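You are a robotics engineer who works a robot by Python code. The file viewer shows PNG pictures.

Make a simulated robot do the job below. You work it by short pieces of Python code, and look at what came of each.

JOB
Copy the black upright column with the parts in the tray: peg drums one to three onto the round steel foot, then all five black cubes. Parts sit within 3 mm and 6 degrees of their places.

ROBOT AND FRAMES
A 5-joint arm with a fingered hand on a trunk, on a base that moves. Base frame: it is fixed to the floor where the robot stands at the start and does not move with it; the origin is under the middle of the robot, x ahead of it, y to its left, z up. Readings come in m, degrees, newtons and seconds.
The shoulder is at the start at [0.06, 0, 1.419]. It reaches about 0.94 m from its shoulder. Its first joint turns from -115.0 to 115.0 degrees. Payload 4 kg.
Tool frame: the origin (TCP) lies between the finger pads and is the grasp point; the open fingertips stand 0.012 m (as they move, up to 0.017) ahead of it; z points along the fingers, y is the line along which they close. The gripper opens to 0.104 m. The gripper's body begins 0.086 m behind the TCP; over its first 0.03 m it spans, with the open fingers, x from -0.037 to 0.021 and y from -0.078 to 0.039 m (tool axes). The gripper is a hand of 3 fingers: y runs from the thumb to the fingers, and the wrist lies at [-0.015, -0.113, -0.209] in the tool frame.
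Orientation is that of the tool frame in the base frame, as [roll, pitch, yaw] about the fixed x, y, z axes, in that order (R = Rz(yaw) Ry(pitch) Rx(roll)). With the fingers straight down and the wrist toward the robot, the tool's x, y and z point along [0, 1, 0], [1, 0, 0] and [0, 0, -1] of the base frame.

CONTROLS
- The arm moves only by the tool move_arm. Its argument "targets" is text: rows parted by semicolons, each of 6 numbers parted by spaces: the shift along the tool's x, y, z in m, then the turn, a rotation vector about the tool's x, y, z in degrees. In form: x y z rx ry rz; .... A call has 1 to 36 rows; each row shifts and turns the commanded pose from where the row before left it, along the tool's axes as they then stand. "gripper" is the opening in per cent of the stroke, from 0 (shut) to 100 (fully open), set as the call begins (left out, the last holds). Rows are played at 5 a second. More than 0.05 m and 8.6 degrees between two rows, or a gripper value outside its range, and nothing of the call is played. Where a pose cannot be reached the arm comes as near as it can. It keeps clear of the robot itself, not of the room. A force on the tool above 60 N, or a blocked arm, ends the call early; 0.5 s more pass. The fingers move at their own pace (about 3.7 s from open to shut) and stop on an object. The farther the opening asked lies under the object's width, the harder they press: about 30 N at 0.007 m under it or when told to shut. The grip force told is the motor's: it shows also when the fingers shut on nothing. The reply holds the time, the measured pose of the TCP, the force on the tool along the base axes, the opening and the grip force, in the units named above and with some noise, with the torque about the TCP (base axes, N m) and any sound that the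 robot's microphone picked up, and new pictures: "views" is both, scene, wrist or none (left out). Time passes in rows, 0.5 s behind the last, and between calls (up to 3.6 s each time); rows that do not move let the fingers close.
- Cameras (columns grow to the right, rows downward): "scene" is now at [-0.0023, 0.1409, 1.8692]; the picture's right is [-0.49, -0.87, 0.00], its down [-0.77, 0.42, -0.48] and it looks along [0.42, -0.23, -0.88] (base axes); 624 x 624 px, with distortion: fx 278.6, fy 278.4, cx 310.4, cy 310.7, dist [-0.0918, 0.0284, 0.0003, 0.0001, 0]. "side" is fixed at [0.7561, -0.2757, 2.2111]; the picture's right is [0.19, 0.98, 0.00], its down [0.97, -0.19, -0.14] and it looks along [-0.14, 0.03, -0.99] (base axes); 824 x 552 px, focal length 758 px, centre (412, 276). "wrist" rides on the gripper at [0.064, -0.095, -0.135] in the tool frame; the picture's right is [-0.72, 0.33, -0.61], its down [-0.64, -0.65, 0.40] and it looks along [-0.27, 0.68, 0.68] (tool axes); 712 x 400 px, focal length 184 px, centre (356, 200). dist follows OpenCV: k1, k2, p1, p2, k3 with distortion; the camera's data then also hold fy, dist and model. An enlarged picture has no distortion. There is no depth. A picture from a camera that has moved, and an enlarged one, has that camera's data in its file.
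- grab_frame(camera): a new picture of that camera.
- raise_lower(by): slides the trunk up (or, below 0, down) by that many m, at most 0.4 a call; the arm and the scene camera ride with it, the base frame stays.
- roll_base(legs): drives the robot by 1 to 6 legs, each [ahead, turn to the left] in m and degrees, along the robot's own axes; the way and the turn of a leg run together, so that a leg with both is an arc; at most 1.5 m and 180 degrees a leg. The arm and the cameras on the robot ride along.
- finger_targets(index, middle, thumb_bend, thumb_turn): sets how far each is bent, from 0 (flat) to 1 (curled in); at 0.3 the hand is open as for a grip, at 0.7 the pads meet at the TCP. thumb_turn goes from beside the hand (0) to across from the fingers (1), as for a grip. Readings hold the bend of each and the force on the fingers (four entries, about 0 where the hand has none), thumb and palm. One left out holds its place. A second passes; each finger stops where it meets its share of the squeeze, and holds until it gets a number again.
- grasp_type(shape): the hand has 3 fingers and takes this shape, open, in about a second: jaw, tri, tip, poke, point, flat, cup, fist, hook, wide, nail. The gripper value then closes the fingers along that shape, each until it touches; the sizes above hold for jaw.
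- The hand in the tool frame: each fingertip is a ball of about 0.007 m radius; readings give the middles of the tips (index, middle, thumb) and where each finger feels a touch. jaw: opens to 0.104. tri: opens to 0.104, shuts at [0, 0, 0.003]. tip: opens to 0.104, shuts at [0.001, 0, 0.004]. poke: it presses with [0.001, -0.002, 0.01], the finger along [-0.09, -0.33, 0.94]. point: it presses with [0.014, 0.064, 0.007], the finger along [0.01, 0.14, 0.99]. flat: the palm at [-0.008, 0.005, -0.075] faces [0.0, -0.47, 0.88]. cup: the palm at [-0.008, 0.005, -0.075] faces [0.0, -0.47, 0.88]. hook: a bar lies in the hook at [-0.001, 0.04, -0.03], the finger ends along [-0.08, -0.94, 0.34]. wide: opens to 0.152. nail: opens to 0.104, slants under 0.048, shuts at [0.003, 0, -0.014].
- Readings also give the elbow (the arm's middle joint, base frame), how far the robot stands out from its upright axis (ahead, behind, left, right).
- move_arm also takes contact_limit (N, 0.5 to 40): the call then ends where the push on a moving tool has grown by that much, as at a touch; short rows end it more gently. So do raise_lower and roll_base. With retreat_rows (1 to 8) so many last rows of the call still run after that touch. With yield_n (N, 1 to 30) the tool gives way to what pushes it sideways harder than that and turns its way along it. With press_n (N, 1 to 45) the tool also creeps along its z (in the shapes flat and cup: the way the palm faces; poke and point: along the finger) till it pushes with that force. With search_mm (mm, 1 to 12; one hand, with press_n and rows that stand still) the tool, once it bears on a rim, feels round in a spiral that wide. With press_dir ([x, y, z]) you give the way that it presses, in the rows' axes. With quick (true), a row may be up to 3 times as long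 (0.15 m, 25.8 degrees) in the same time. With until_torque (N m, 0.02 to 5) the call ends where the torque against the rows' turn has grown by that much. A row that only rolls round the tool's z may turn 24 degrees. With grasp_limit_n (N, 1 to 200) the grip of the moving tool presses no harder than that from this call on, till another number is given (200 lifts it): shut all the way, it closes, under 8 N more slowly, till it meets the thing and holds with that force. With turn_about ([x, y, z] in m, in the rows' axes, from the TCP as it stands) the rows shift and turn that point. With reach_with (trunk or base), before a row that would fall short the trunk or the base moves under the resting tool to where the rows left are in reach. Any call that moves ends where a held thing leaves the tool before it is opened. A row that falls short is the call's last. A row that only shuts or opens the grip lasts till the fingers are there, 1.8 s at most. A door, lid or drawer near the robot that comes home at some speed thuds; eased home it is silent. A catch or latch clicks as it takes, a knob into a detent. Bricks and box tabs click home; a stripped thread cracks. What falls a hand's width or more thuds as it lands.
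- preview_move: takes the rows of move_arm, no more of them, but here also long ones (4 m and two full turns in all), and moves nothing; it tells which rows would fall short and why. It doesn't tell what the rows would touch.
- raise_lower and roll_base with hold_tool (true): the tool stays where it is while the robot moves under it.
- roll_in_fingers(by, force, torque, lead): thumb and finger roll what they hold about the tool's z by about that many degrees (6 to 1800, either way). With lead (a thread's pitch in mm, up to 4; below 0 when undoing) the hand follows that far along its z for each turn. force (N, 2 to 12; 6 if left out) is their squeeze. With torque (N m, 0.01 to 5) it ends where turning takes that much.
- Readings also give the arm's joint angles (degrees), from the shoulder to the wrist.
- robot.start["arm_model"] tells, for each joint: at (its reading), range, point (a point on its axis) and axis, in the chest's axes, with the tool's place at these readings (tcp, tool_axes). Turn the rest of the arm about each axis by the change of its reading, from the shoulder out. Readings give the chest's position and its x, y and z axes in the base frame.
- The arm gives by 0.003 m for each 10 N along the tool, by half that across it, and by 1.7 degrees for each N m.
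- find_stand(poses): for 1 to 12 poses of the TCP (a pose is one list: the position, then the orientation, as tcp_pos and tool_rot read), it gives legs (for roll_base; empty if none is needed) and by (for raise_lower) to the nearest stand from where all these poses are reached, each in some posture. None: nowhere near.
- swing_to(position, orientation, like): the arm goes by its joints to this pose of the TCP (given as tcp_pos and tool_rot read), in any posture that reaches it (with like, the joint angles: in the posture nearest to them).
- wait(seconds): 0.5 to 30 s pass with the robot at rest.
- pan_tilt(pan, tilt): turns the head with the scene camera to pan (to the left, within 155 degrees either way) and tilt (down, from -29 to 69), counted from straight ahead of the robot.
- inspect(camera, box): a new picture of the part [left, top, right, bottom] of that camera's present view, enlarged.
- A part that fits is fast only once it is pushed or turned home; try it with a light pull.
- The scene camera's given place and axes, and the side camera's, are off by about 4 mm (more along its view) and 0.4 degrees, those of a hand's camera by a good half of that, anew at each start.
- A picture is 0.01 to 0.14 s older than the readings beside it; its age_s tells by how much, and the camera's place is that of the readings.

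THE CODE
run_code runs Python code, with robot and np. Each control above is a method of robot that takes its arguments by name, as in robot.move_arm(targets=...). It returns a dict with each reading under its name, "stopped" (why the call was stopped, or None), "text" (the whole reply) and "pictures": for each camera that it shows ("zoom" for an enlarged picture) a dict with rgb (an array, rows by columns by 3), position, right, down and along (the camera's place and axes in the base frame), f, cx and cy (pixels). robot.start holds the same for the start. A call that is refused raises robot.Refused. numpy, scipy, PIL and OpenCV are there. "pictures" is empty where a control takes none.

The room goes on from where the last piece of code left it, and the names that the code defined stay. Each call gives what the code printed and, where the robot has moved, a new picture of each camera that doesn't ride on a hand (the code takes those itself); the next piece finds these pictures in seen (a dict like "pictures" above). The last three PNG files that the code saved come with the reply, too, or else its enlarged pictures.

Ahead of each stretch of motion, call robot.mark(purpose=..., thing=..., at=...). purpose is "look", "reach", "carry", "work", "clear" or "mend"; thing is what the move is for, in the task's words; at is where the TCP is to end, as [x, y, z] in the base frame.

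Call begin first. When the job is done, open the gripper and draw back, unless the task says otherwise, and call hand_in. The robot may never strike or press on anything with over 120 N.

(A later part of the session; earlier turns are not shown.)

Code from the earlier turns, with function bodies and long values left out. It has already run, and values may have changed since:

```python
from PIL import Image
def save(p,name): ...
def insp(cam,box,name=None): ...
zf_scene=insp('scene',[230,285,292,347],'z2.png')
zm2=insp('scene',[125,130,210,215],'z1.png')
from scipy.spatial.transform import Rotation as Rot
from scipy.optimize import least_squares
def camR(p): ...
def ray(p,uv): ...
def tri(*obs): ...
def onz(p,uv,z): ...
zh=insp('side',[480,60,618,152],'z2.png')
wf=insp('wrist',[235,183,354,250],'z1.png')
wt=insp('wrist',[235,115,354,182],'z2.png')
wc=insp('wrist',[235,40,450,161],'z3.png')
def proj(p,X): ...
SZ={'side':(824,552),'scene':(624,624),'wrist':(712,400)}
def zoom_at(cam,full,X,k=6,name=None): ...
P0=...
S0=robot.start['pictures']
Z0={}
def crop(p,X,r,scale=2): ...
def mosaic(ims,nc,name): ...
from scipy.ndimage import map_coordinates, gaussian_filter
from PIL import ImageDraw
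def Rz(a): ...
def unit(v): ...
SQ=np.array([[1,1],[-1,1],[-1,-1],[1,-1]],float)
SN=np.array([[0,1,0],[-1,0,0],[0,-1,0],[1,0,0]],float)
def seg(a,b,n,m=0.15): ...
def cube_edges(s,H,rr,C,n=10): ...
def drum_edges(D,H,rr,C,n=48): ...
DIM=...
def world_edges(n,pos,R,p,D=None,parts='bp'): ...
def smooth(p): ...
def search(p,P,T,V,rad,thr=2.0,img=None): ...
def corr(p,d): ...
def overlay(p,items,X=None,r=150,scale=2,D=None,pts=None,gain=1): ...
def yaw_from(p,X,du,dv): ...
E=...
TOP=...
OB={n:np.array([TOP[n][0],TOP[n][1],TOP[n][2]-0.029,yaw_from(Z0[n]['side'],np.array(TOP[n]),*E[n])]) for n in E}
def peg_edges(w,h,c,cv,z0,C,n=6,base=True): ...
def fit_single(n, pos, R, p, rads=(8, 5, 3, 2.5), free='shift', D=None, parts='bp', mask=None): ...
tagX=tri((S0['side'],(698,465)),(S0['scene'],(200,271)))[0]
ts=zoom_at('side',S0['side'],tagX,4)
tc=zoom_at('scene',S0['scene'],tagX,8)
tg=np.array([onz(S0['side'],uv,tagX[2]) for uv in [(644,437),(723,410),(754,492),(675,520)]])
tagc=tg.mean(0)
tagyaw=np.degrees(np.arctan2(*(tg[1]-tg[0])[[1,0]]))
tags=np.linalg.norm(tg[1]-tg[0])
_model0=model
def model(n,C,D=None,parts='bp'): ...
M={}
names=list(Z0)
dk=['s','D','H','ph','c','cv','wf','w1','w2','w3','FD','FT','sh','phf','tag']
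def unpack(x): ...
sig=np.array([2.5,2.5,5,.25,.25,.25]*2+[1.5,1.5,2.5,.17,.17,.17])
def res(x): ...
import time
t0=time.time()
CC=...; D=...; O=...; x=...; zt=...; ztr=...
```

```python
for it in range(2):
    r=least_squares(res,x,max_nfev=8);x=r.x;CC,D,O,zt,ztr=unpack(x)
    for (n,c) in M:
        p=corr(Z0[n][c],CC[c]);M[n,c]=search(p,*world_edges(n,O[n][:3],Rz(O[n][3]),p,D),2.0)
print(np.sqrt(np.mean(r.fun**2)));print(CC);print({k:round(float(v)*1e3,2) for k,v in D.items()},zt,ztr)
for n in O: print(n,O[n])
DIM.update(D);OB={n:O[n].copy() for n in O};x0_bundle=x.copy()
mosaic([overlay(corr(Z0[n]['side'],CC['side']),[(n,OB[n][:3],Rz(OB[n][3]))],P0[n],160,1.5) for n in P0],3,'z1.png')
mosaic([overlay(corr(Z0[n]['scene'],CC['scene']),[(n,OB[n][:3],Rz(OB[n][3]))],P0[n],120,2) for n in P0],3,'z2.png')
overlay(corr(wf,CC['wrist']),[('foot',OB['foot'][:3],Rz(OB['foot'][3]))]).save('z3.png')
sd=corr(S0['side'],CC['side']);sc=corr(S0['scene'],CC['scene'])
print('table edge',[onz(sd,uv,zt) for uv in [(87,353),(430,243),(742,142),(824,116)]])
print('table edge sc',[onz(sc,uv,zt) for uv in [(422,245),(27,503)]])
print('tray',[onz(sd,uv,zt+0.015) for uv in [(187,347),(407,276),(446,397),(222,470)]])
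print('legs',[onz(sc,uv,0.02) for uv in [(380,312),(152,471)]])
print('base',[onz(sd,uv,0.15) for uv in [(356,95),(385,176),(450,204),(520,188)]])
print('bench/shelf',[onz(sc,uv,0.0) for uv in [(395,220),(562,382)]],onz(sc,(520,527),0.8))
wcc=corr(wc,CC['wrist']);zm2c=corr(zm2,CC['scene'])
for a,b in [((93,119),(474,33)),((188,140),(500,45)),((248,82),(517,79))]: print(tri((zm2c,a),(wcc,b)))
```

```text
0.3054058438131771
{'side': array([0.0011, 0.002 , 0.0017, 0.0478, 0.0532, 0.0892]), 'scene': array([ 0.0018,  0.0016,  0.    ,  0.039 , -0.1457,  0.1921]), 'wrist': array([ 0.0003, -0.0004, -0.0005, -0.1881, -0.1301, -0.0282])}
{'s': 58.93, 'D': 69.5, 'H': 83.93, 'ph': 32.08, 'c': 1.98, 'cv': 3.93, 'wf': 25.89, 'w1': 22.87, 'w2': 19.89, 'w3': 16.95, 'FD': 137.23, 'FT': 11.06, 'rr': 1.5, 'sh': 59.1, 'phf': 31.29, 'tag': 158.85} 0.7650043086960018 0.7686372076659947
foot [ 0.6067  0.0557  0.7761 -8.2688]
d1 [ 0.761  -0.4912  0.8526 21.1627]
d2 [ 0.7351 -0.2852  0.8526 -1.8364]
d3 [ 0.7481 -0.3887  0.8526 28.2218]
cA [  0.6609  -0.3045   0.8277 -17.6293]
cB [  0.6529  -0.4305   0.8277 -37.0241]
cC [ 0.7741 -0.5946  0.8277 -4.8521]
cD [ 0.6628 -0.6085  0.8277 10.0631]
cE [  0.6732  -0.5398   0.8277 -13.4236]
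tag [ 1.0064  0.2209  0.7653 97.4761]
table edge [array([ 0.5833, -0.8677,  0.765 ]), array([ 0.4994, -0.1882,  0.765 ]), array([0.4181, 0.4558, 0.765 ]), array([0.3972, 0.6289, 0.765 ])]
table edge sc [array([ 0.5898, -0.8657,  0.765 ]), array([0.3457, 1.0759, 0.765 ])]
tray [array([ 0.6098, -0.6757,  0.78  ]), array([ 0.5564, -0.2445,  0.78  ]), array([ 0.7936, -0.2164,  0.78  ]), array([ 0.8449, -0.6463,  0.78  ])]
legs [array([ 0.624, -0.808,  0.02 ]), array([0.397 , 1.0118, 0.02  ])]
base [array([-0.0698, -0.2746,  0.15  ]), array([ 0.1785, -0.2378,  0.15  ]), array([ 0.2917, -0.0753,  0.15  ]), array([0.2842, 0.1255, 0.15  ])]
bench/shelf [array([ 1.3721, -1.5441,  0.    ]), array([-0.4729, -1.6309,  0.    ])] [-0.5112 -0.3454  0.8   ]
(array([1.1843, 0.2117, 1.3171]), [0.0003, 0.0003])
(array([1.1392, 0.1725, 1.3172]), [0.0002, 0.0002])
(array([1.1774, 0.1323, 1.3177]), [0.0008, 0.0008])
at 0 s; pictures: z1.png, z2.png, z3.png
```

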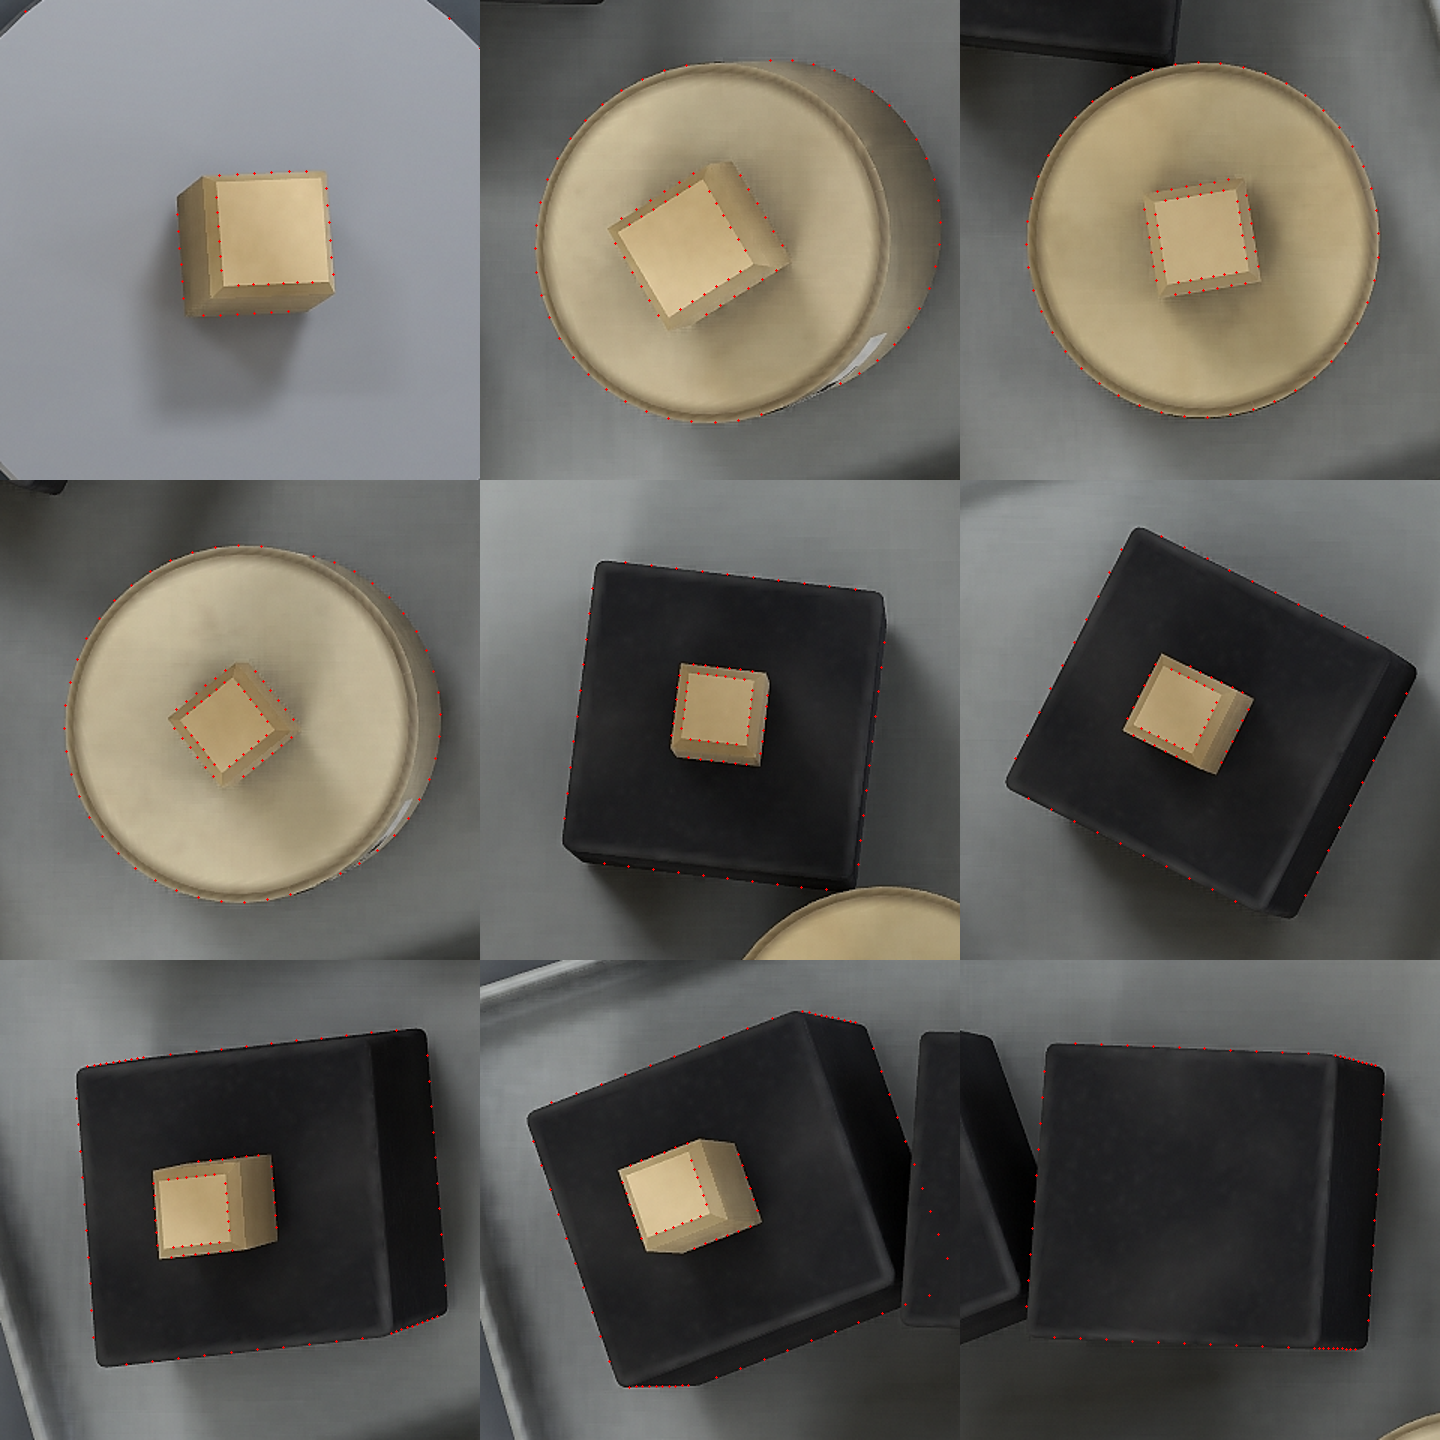

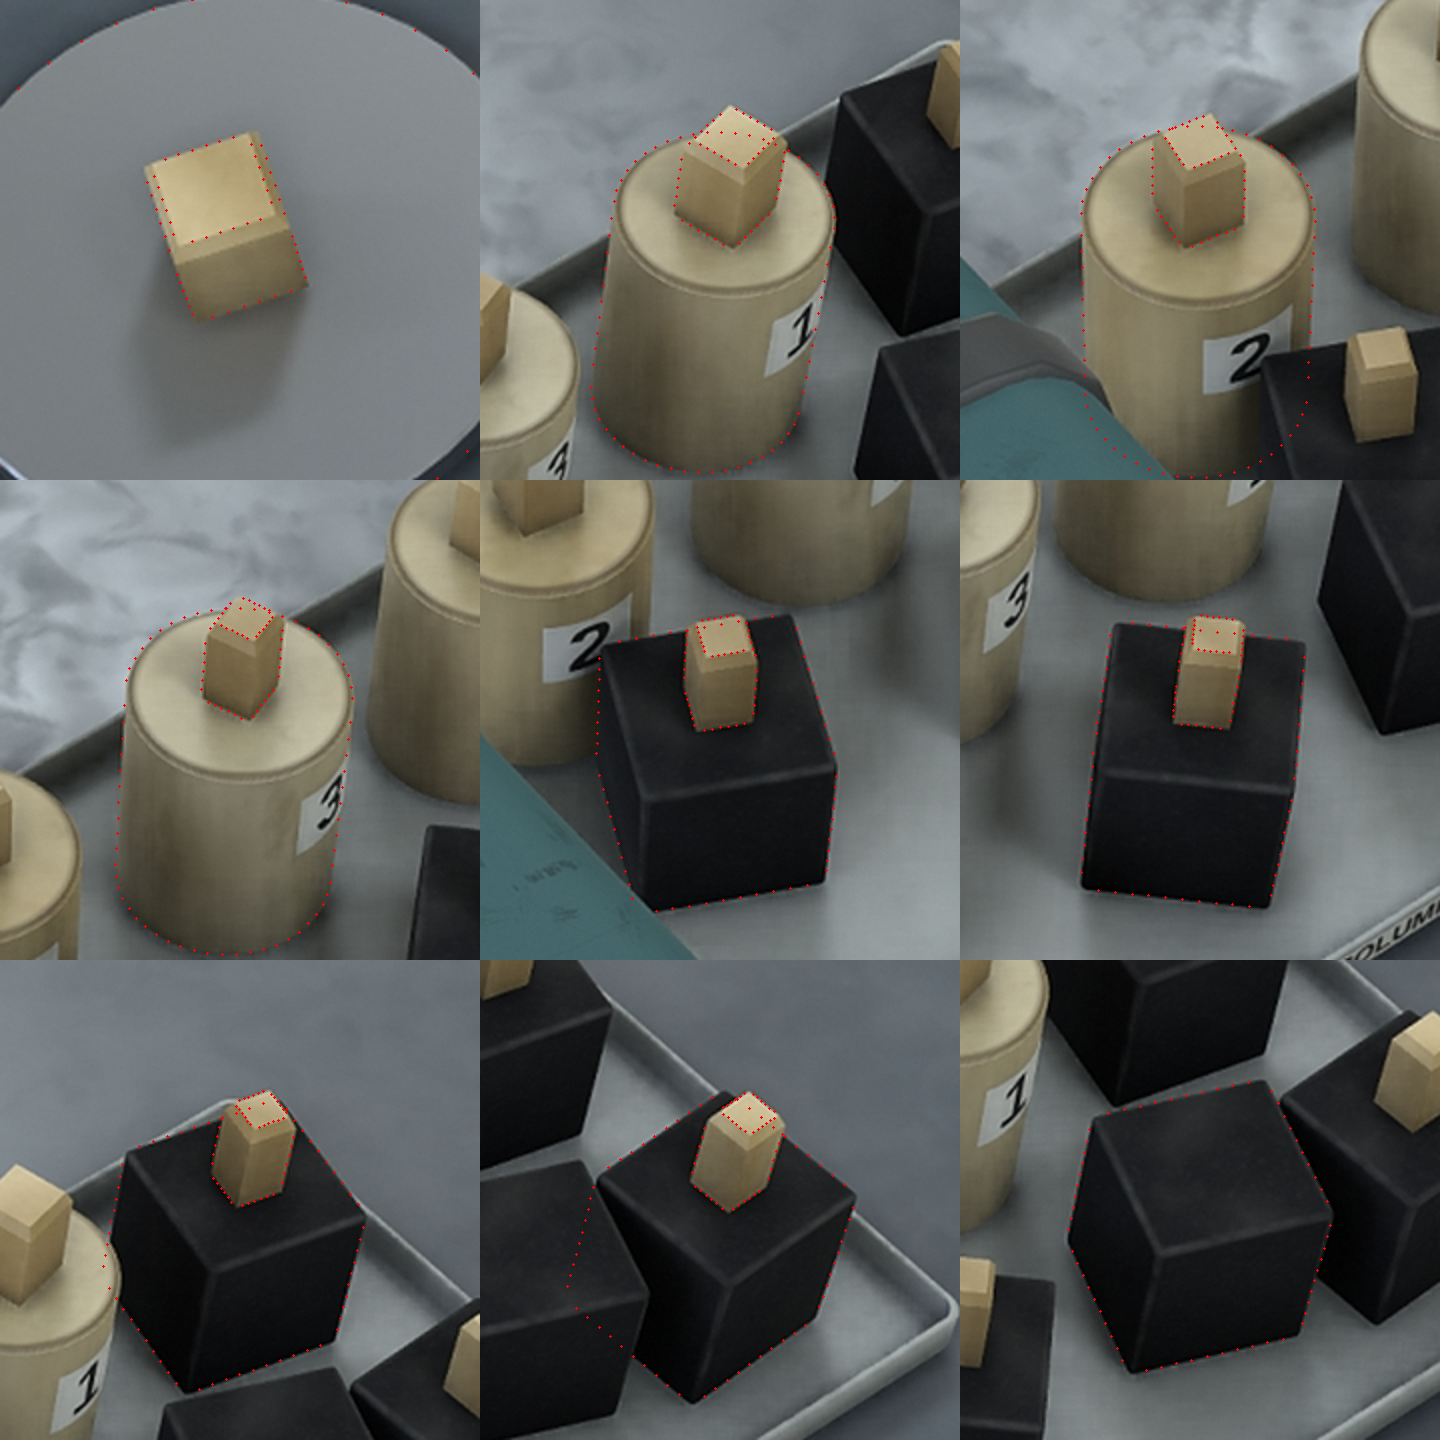

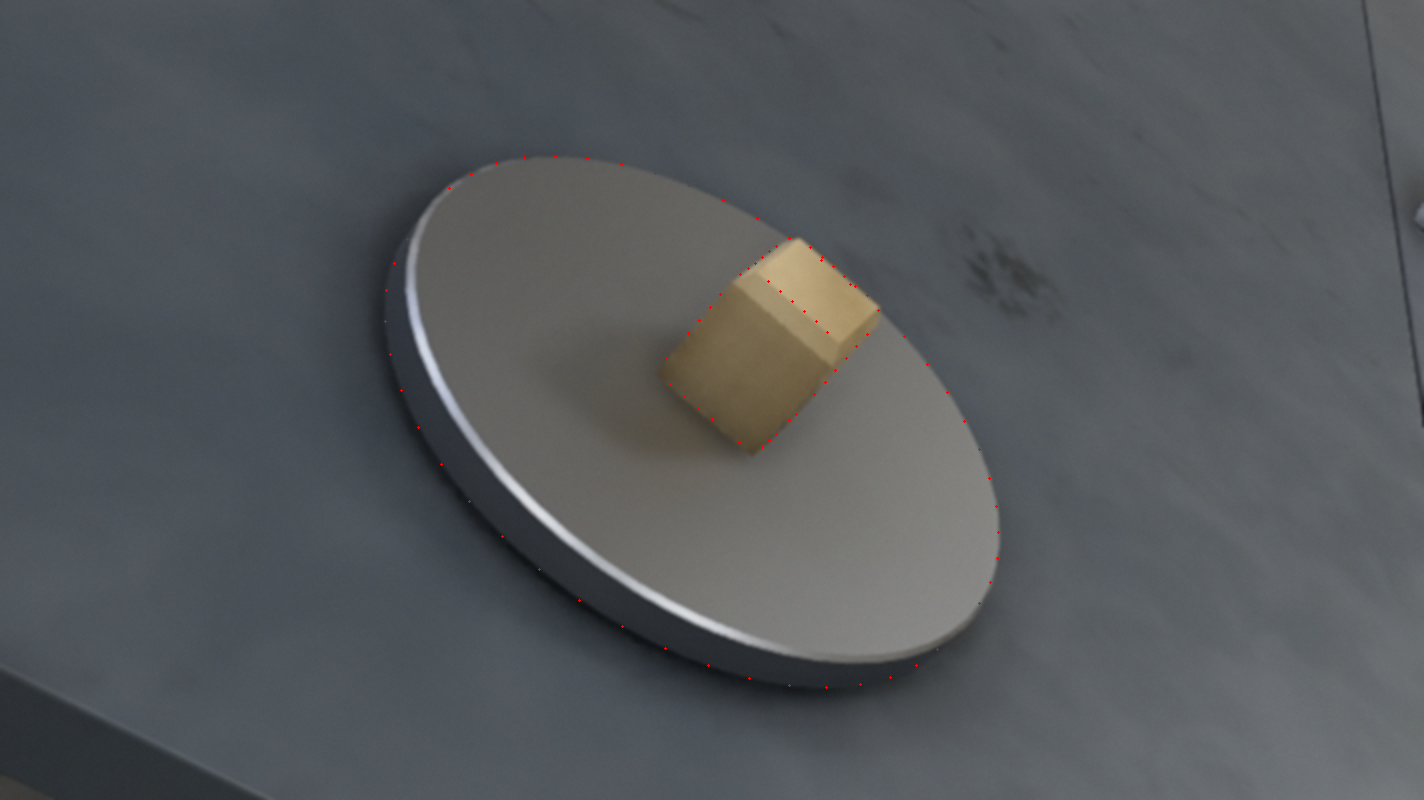

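```python
AM=robot.start['arm_model']
def Rtool(r): return Rot.from_euler('xyz',r['tool_rot'],degrees=True).as_matrix()
RD0=np.array([[0,1,0],[1,0,0],[0,0,-1]],float).T
def Rdown(a): return Rz(a)@RD0
def fk(q):
    R=np.eye(3);t=np.zeros(3);pts=[]
    for i in range(7):
        ax=np.array(AM['axis'][i]);pt=np.array(AM['point'][i]);pts.append(R@pt+t)
        if np.linalg.norm(ax)<0.5: continue
        Ri=Rot.from_rotvec(unit(ax)*np.radians(q[i]-AM['at'][i])).as_matrix()
        t=R@(pt-Ri@pt)+t;R=R@Ri
    u,s,vt=np.linalg.svd(np.array(AM['tool_axes']).T)
    return R@np.array(AM['tcp'])+t,R@(u@vt),pts
IDX=[0,1,3,5,6]
def ik(p,R,q0):
    def full(x): q=np.zeros(7);q[IDX]=x;return q
    def f(x):
        pp,RR,_=fk(full(x));return np.r_[(pp-p)*1000,np.degrees(Rot.from_matrix(RR@R.T).as_rotvec())*3]
    r=least_squares(f,np.array(q0)[IDX]);return full(r.x),np.abs(r.fun).max()
def rows_from(poses,p0,R0):
    out=[]
    for p,R in poses:
        d=R0.T@(p-p0);rv=np.degrees(Rot.from_matrix(R0.T@R).as_rotvec());out.append(np.r_[d,rv]);p0,R0=p,R
    return out
def txt(rows): return '; '.join(' '.join('%.5f'%v for v in r) for r in rows)
HEAD=-82.9;NRM=np.array([np.cos(np.radians(7.1)),np.sin(np.radians(7.1))]);RAIL=0.10
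def e2(a): return np.array([np.cos(np.radians(a)),np.sin(np.radians(a))])
def stand(xy,a,rail=RAIL):
    q=np.array(xy[:2])-0.0151*e2(a+90);r=(q@NRM-rail)/(e2(a)@NRM);S=q-r*e2(a);return S-0.06*e2(HEAD),r
FY=OB['foot'][3]
AZ={'d1':3,'d2':-25,'d3':8}
for n in ('cA','cB','cC','cD','cE'): AZ[n]=OB[n][3]
order=['d1','d2','d3','cA','cB','cC','cD','cE'];ztop=OB['foot'][2];SH=1.22
tests=[]
for n in order:
    ztop+=DIM['H'] if n[0]=='d' else DIM['sh']
    for what,xy,a,zs in (('pick',OB[n],AZ[n],(OB[n][2]-0.018,)),('place',OB['foot'],AZ[n]+FY-OB[n][3],(ztop-0.018,ztop+0.06))):
        B,rr=stand(xy,a)
        for z in zs:
            pl=Rz(-HEAD)@np.r_[xy[:2]-B,z-SH];q,e=ik(pl,Rdown(a-HEAD),[-(a-HEAD),50,0,90,0,0,0])
            tests.append((n,what,pl,a-HEAD,q));print(n,what,'az %.1f'%a,'base',B,'s %.3f'%(B@e2(HEAD)),'r %.3f'%rr,q[IDX].round(1),round(e,2))
p0=np.array(robot.start['tcp_pos']);R0=Rtool(robot.start);q0=np.array(robot.start['joint angles']);CH=np.array([0,0,1.419])
for k in (0,3,6,12,18,22,23):
    n,what,pl,a,q=tests[k]
    poses=[(lambda f:(f[0]+CH,f[1]))(fk(q0+(q-q0)*t)) for t in np.linspace(0,1,25)[1:]]
    print(n,what,robot.preview_move(targets=txt(rows_from(poses,p0,R0)))['text'])
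wh=insp('wrist',[280,140,600,330],'z1.png')
```

```text
d1 pick az 3.0 base [ 0.1603 -0.4778] s 0.494 r 0.595 [-85.9  60.   97.8 -14.7   0. ] 0.01
d1 place az -26.4 base [0.0548 0.3691] s -0.359 r 0.601 [-56.5  59.3  97.1 -13.4   0. ] 0.02
d1 place az -26.4 base [0.0548 0.3691] s -0.359 r 0.601 [-56.5  48.3 101.8  -7.1   0. ] 0.02
d2 pick az -25.0 base [0.0942 0.0531] s -0.041 r 0.692 [-57.9  70.   72.2   0.8   0. ] 0.02
d2 place az -31.4 base [0.0465 0.4354] s -0.426 r 0.639 [-51.5  51.5  93.   -1.5   0. ] 0.02
d2 place az -31.4 base [0.0465 0.4354] s -0.426 r 0.639 [-51.5  42.2  94.7   6.1   0. ] 0.02
d3 pick az 8.0 base [ 0.1539 -0.4269] s 0.443 r 0.595 [-90.9  59.9  97.8 -14.7   0. ] 0.01
d3 place az -28.5 base [0.0515 0.3954] s -0.386 r 0.615 [-54.4  38.6 100.4   4.    0. ] 0.02
d3 place az -28.5 base [0.0515 0.3954] s -0.386 r 0.615 [-54.4  30.5  99.   13.5   0. ] 0.02
cA pick az -17.6 base [ 0.1118 -0.0886] s 0.102 r 0.564 [-65.3  61.5 102.4 -20.9   0. ] 0.02
cA place az -8.3 base [0.0789 0.1757] s -0.165 r 0.524 [-74.6  20.4 119.5   3.1   0. ] 0.02
cA place az -8.3 base [0.0789 0.1757] s -0.165 r 0.524 [-74.6  12.  115.8  15.2   0. ] 0.02
cB pick az -37.0 base [0.0979 0.0232] s -0.011 r 0.675 [-45.9  71.3  75.   -3.3   0. ] 0.02
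cB place az -8.3 base [0.0789 0.1757] s -0.165 r 0.524 [-74.6  13.8 117.   12.2   0. ] 0.02
cB place az -8.3 base [0.0789 0.1757] s -0.165 r 0.524 [-74.6   7.4 111.1  24.5   0. ] 0.02
cC pick az -4.9 base [ 0.1629 -0.4989] s 0.515 r 0.605 [-78.1  64.4  93.3 -14.7   0. ] 0.01
cC place az -8.3 base [0.0789 0.1757] s -0.165 r 0.524 [-74.6   8.7 112.8  21.5   0. ] 0.02
cC place az -8.3 base [0.0789 0.1757] s -0.165 r 0.524 [-74.6   4.4 104.8  33.8   0. ] 0.02
cD pick az 10.1 base [ 0.1815 -0.6484] s 0.666 r 0.484 [-93.   57.7 118.  -32.7   0. ] 0.01
cD place az -8.3 base [0.0789 0.1757] s -0.165 r 0.524 [-74.6   5.2 107.   30.8   0. ] 0.02
cD place az -8.3 base [0.0789 0.1757] s -0.165 r 0.524 [-74.6   2.9  96.9  43.2   0. ] 0.02
cE pick az -13.4 base [ 0.1471 -0.372 ] s 0.387 r 0.530 [-69.5  59.6 109.4 -25.9   0. ] 0.02
cE place az -8.3 base [0.0789 0.1757] s -0.165 r 0.524 [-74.6   3.2  99.6  40.2   0. ] 0.02
cE place az -8.3 base [0.0789 0.1757] s -0.165 r 0.524 [-74.6   3.1  87.2  52.7   0. ] 0.02
d1 pick every row is in reach
fingertips at the last pose, as now bent (base frame): [[0.087, 0.653, 1.029], [0.104, 0.653, 1.028], [0.084, 0.536, 1.03]]
d2 pick every row is in reach
fingertips at the last pose, as now bent (base frame): [[0.442, 0.647, 1.029], [0.456, 0.639, 1.028], [0.384, 0.545, 1.03]]
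d3 pick every row is in reach
fingertips at the last pose, as now bent (base frame): [[0.03, 0.653, 1.029], [0.047, 0.654, 1.028], [0.038, 0.536, 1.03]]
cB pick every row is in reach
fingertips at the last pose, as now bent (base frame): [[0.556, 0.541, 1.005], [0.569, 0.53, 1.004], [0.479, 0.453, 1.005]]
cD pick every row is in reach
fingertips at the last pose, as now bent (base frame): [[0.012, 0.541, 1.004], [0.029, 0.543, 1.003], [0.024, 0.424, 1.005]]
cE place every row is in reach
fingertips at the last pose, as now bent (base frame): [[0.194, 0.567, 1.5], [0.211, 0.564, 1.499], [0.169, 0.453, 1.501]]
cE place every row is in reach
fingertips at the last pose, as now bent (base frame): [[0.194, 0.567, 1.578], [0.211, 0.564, 1.577], [0.169, 0.453, 1.579]]
at 0 s; pictures: scene, side, z1.png
```

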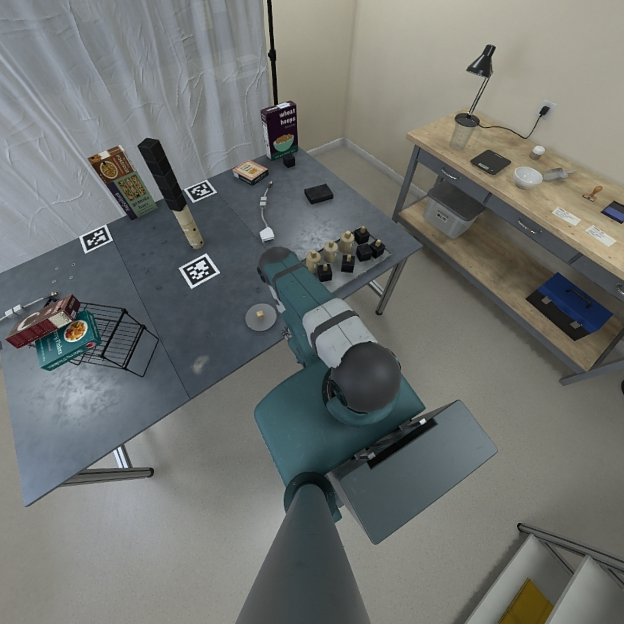

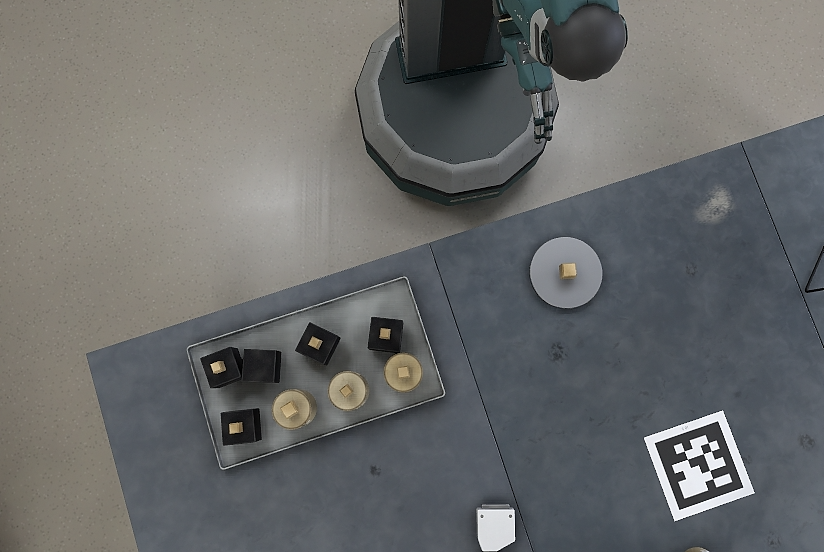

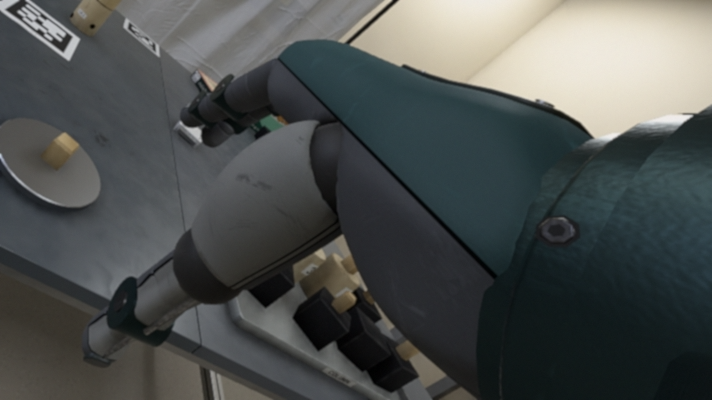

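```python
def tool_plane(p,uv,r,x0=0):
    o,d=ray(p,uv);R=Rtool(r);o=R.T@(o-np.array(r['tcp_pos']));d=R.T@d;return o+d*(x0-o[0])/d[0]
r=robot.start
for nm,uv,x0 in [('thumb tip',(104,345),0),('thumb dip',(140,311),0),('thumb mcp',(212,262),0),('thumb base',(318,170),0),('idx tip',(193,118),0.006),('idx pip',(226,101),0.009),('idx mcp',(290,85),0.012)]:
    print(nm,tool_plane(wh,uv,r,x0))
tips=np.array(r['fingertips'])@Rtool(r).T+r['tcp_pos']
overlay(corr(wh,CC['wrist']),[],pts=tips).save('z1.png')
overlay(corr(zh,CC['side']),[],pts=tips,scale=1.5).save('z2.png')
a=[robot.grab_frame(camera='wrist') for i in range(4)]
for b in a: print({k:v for k,v in b.items() if k not in('pictures',)}, b['pictures']['wrist']['position'],b['pictures']['wrist']['along'])
```

```text
thumb tip [ 0.     -0.06    0.0011]
thumb dip [ 0.     -0.0494 -0.0139]
thumb mcp [ 0.     -0.0368 -0.0449]
thumb base [ 0.     -0.0146 -0.0805]
idx tip [0.006  0.0555 0.0006]
idx pip [ 0.009   0.0431 -0.0323]
idx mcp [ 0.012   0.017  -0.0753]
{'stopped': None, 'text': 'taken', 'taken': ''} [0.1968 0.0847 1.0341] [ 0.9253 -0.2523 -0.2832]
{'stopped': None, 'text': 'taken', 'taken': ''} [0.1968 0.0847 1.0341] [ 0.9253 -0.2523 -0.2832]
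{'stopped': None, 'text': 'taken', 'taken': ''} [0.1968 0.0847 1.0341] [ 0.9253 -0.2523 -0.2832]
{'stopped': None, 'text': 'taken', 'taken': ''} [0.1968 0.0847 1.0341] [ 0.9253 -0.2523 -0.2832]
at 0 s; pictures: z1.png, z2.png
```

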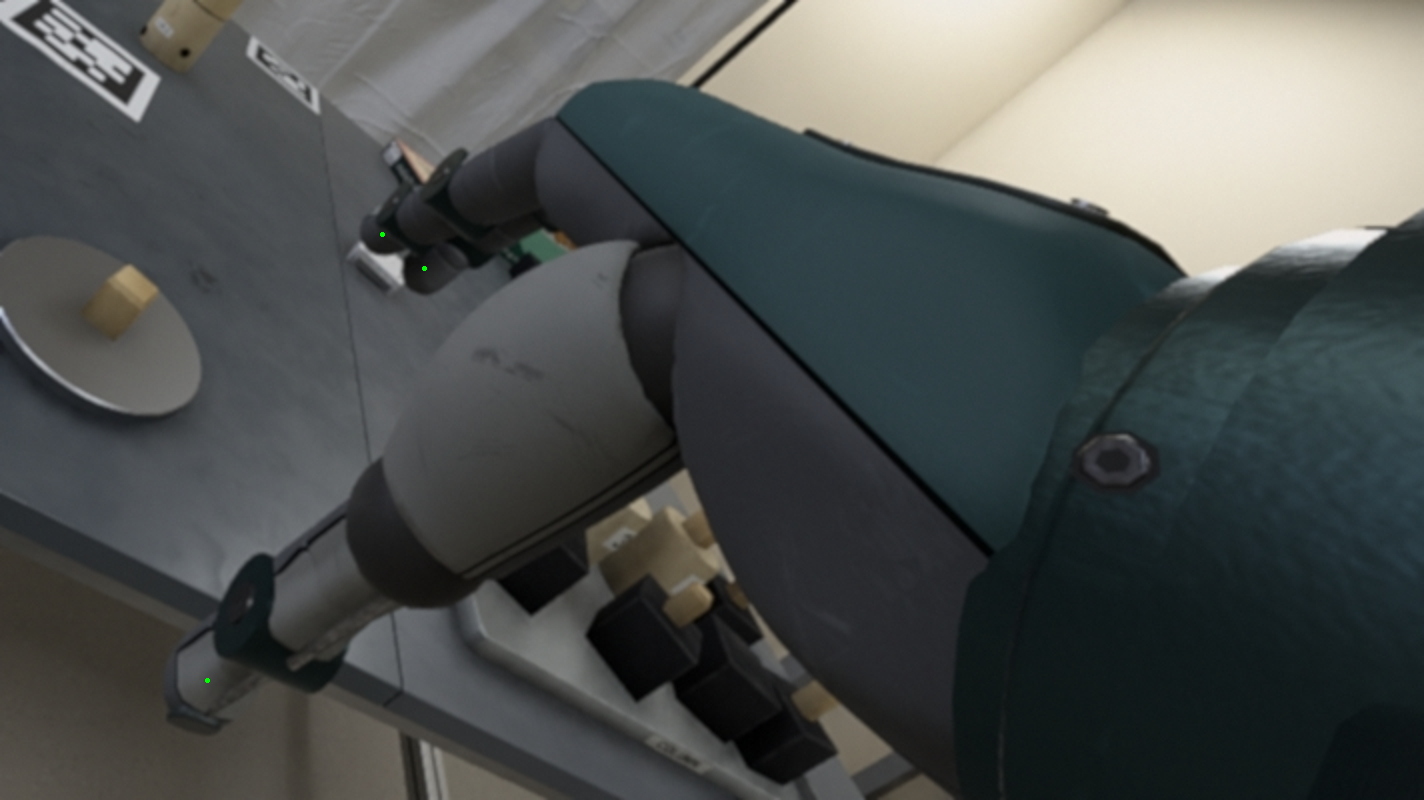

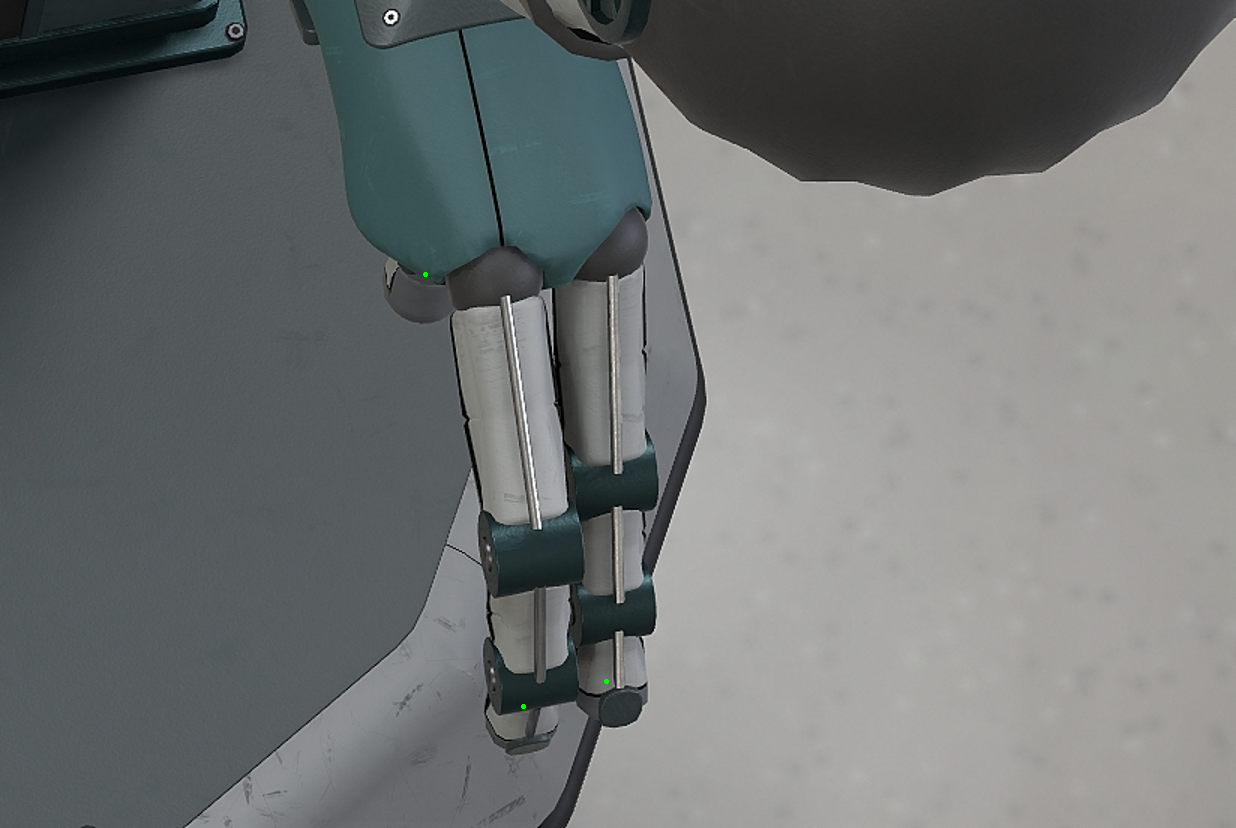

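```python
LOG=[]
def show(r,full=False):
    global last
    last=r;LOG.append({k:v for k,v in r.items() if k!='pictures'})
    if full: print(r['text'])
    else: print({k:r.get(k) for k in ('t','stopped','tcp_pos','tool_rot','ft_force','wrist_torque','opening','finger_force')})
    return r
B,rr=stand(OB['d1'],3)
rho=0.114;arc=np.array([rho*np.sin(np.radians(82.9)),-rho*(1-np.cos(np.radians(82.9)))])
legs=[[rho*np.radians(82.9),-82.9],[float((B-arc)@e2(HEAD)),0]];print(legs)
robot.mark(purpose='reach',thing='drum one',at=[0.761,-0.491,0.848])
r=show(robot.roll_base(legs=[[float(a),float(b)] for a,b in legs]),True)
```

```text
[[np.float64(0.16494408628897614), -82.9], [0.3808641216577361, 0]]
t: 6.0
tcp_pos: [0.2345, -0.8107, 0.955]
tool_rot: [151.7, -2.1, 8.4]
ft_force: [0.4, 0.1, 0.6]
wrist_torque: [-0.01, 0.03, 0.04]
opening: 0.1039
finger_force: 0.1
shape: jaw
bend: [0.3, 0.3, 0.3, 0.97]
finger forces: [0.0, 0.0, 0.1, 0.1, 0.1, 0.0]
fingertips: [[0.0057, 0.0577, 0.0035], [-0.0107, 0.0593, 0.0039], [0.0006, -0.0592, 0.0013]]
joint angles: [-1.4, 96.6, 0.0, 133.3, 0.0, -115.2, 2.4]
elbow: [0.2223, -0.86, 1.3421]
trunk travel left (down, up): [-0.932, 0.058]
robot x, y, heading: [0.1644, -0.4744, -82.0]
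stands out: [0.463, 0.286, 0.326, 0.326]
chest position: [0.1631, -0.4733, 1.4185]
chest axes: [[0.1383, -0.9904, 0.001], [0.9904, 0.1383, 0.0], [-0.0001, 0.001, 1.0]]
head pan, tilt: [-29.1, 61.1]
at 6 s; pictures: scene, side
```

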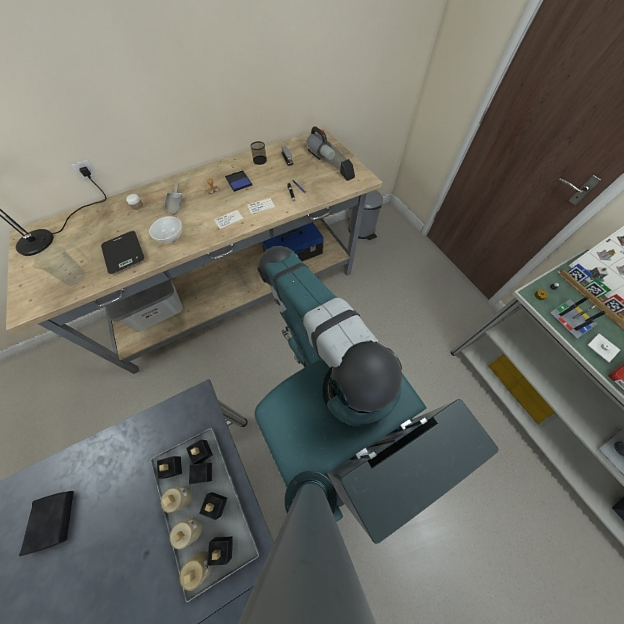

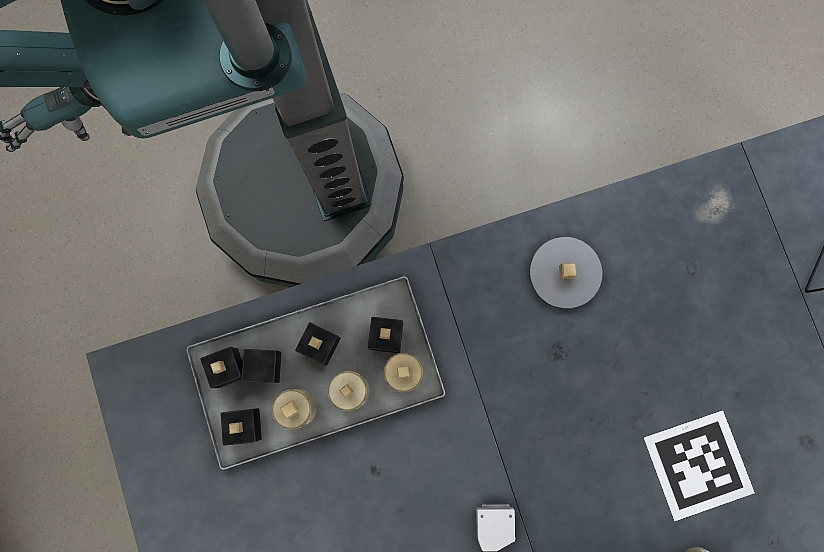

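```python
_,Rf,pts=fk(AM['at']);WR=Rf.T@(pts[5]-np.array(AM['tcp']));AX=Rf.T@unit(AM['axis'][6]);print(WR,AX)
def chest(r):
    A=np.array(r['chest axes']).T;h=np.degrees(np.arctan2(A[1,0],A[0,0]));return np.array(r['chest position']),h
def shoulder(r):
    c,h=chest(r);return c[:2]+0.06*e2(h)
def align(a,b):
    v=np.cross(a,b);s=np.linalg.norm(v)
    return np.eye(3) if s<1e-12 else Rot.from_rotvec(v/s*np.arctan2(s,a@b)).as_matrix()
def reachR(p,S,up=(0,0,-1),off=(0,0,0)):
    # tool orientation that keeps the tool-frame vector `up` vertical and is reachable; p is the place of the tool point `off`
    Rb=align(RD0@unit(up),np.array([0,0,1.]))@RD0;ah=Rb@AX;a0=np.degrees(np.arctan2(ah[1],ah[0]));Rb=Rz(-a0)@Rb
    lat=-(Rb@(WR-np.array(off)))[1];d=np.array(p[:2])-S
    a=np.degrees(np.arctan2(d[1],d[0])-np.arcsin(lat/np.linalg.norm(d)));R=Rz(a)@Rb
    return np.array(p,float)-R@np.array(off),R
def ease(n): t=np.arange(1,n+1)/n; return 0.5-0.5*np.cos(np.pi*t)
def play(poses,preview=False,extra=0,start=None,**kw):
    global CMD
    p0,R0=start if start is not None else (np.array(last['tcp_pos']),Rtool(last))
    rows=rows_from(poses,p0,R0)+[np.zeros(6)]*extra
    mx=max(np.linalg.norm(r[:3]) for r in rows),max(np.linalg.norm(r[3:]) for r in rows)
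    if preview: print(len(rows),mx,robot.preview_move(targets=txt(rows))['text']);return
    r=robot.move_arm(targets=txt(rows),**kw);CMD=poses[-1];return r
c,h=chest(last);S=shoulder(last);q0=np.array(last['joint angles']);print('chest by fk',np.array(last['tcp_pos'])-Rz(h)@fk(q0)[0],c)
GOFF=np.array([-0.0013,0,0])
pt,Rt=reachR(np.r_[OB['d1'][:2],1.075],S,off=GOFF);print(pt,Rot.from_matrix(Rt).as_euler('xyz',degrees=True))
q1,e=ik(Rz(-h)@(pt-c),Rz(-h)@Rt,[-85,60,0,95,0,-10,0]);print(q1,e)
q0[5]=-114.9
tt=ease(26)*0.75+0.25*np.arange(1,27)/26
poses=[(lambda f:(Rz(h)@f[0]+c,Rz(h)@f[1]))(fk(q0+(q1-q0)*t)) for t in tt]
print(np.array([p for p,R in poses])[::3]);play(poses,preview=True)
```

```text
[-0.0151 -0.1135 -0.2092] [-0.      0.6018  0.7986]
chest by fk [ 0.1637 -0.4728  1.4179] [ 0.1631 -0.4733  1.4185]
[ 0.761  -0.4899  1.075 ] [180.       0.      92.7014]
[-84.7526  53.4896   0.     101.7262   0.     -12.2084   0.0008] 0.0004455500863782922
[[ 0.2395 -0.8134  0.9526]
 [ 0.2737 -0.8275  0.9425]
 [ 0.3368 -0.8421  0.9318]
 [ 0.4288 -0.8415  0.9288]
 [ 0.5371 -0.8084  0.9405]
 [ 0.6381 -0.738   0.9682]
 [ 0.7098 -0.6456  1.0062]
 [ 0.7467 -0.5586  1.0437]
 [ 0.7595 -0.5005  1.07  ]]
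26 (np.float64(0.04270990069537387), np.float64(4.900888947967283)) every row is in reach
fingertips at the last pose, as now bent (base frame): [[0.818, -0.483, 1.073], [0.82, -0.5, 1.072], [0.702, -0.495, 1.074]]
at 6 s; pictures: scene, side
```

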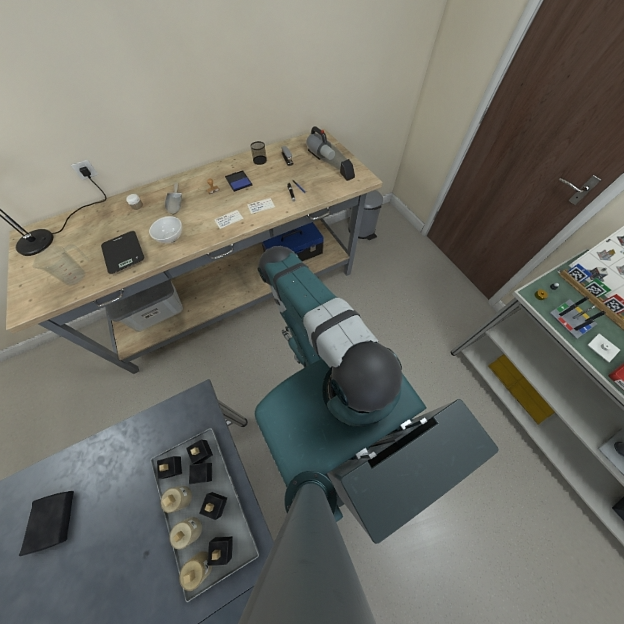

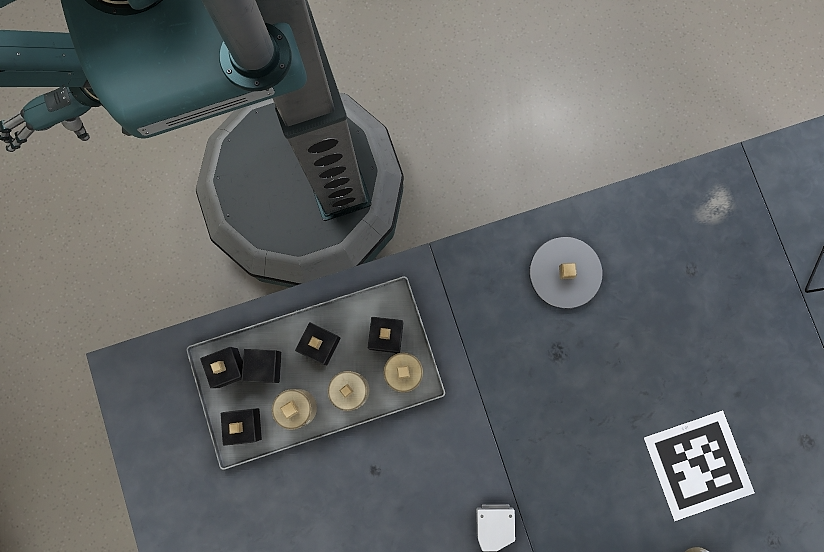

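```python
robot.mark(purpose='reach',thing='drum one',at=[0.761,-0.490,0.848])
r=show(play(poses,views='wrist'),True)
VIEWS=[]
def wrist_set(r,objs,k=None):
    full=r['pictures'].get('wrist') if r.get('pictures') else None
    if full is None: full=robot.grab_frame(camera='wrist')['pictures']['wrist']
    out={}
    for n in objs:
        X=OB[n][:3]-[0,0,0.0 if n in('foot','tag') else 0.025 if n[0]=='d' else 0.015]
        q=(X-full['position'])@camR(full);kk=k or float(np.clip(400/(0.17*184.5/q[2]*(np.linalg.norm(q)/q[2])),1,6))
        out[n]=zoom_at('wrist',full,X,kk)
    VIEWS.append(dict(r={a:b for a,b in r.items() if a!='pictures'},full=full,z=out));return out
if r['stopped'] is None and np.linalg.norm(np.array(r['tcp_pos'])-pt)<0.01:
    w1=wrist_set(r,['d1','d2','d3','cC','cA','cB'])
    r=show(robot.raise_lower(by=-0.16),True)
    w2=wrist_set(r,['d1','d2','d3'])
    save(VIEWS[-1]['full'],'z1.png')
    mosaic([overlay(corr(p,CC['wrist']),[(n,OB[n][:3],Rz(OB[n][3]))],scale=1) for n,p in w1.items()],2,'z2.png')
    mosaic([overlay(corr(p,CC['wrist']),[(n,OB[n][:3],Rz(OB[n][3]))],scale=1) for n,p in w2.items()],2,'z3.png')
```

```text
t: 11.7
tcp_pos: [0.7599, -0.4928, 1.0754]
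tool_rot: [-179.9, 0.0, 92.5]
ft_force: [0.0, 0.1, 0.0]
wrist_torque: [-0.01, 0.0, 0.0]
opening: 0.1039
finger_force: 0.2
shape: jaw
bend: [0.3, 0.3, 0.3, 0.97]
finger forces: [0.1, 0.0, 0.0, 0.1, 0.0, 0.0]
fingertips: [[0.0057, 0.0577, 0.0035], [-0.0107, 0.0593, 0.0039], [0.0006, -0.0592, 0.0013]]
joint angles: [-84.7, 53.4, 0.0, 101.9, 0.0, -12.4, 0.0]
elbow: [0.4654, -0.5211, 1.5908]
joints allow a turn about the tool's z of: [0.0, 0.0]
trunk travel left (down, up): [-0.932, 0.058]
robot x, y, heading: [0.1644, -0.4743, -82.1]
stands out: [0.286, 0.286, 0.665, 0.326]
chest position: [0.1628, -0.474, 1.419]
chest axes: [[0.138, -0.9904, 0.0], [0.9904, 0.138, -0.0003], [0.0003, 0.0, 1.0]]
head pan, tilt: [-29.1, 61.1]
t: 14.2
tcp_pos: [0.7614, -0.492, 0.9154]
tool_rot: [180.0, 0.0, 92.5]
ft_force: [-0.5, -0.4, 0.7]
wrist_torque: [0.01, 0.03, 0.02]
opening: 0.1039
finger_force: 0.1
shape: jaw
bend: [0.3, 0.3, 0.3, 0.97]
finger forces: [0.1, 0.0, 0.0, 0.1, 0.1, 0.1]
fingertips: [[0.0057, 0.0577, 0.0035], [-0.0107, 0.0593, 0.0039], [0.0006, -0.0592, 0.0013]]
joint angles: [-84.7, 53.5, 0.0, 101.8, 0.0, -12.3, 0.0]
elbow: [0.4664, -0.5236, 1.4307]
trunk travel left (down, up): [-0.772, 0.218]
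robot x, y, heading: [0.1644, -0.4743, -82.1]
stands out: [0.286, 0.286, 0.666, 0.326]
chest position: [0.164, -0.4747, 1.2589]
chest axes: [[0.138, -0.9904, 0.0], [0.9904, 0.138, -0.0003], [0.0003, 0.0001, 1.0]]
head pan, tilt: [-29.1, 61.1]
at 14 s; pictures: scene, side, z1.png, z2.png, z3.png
```

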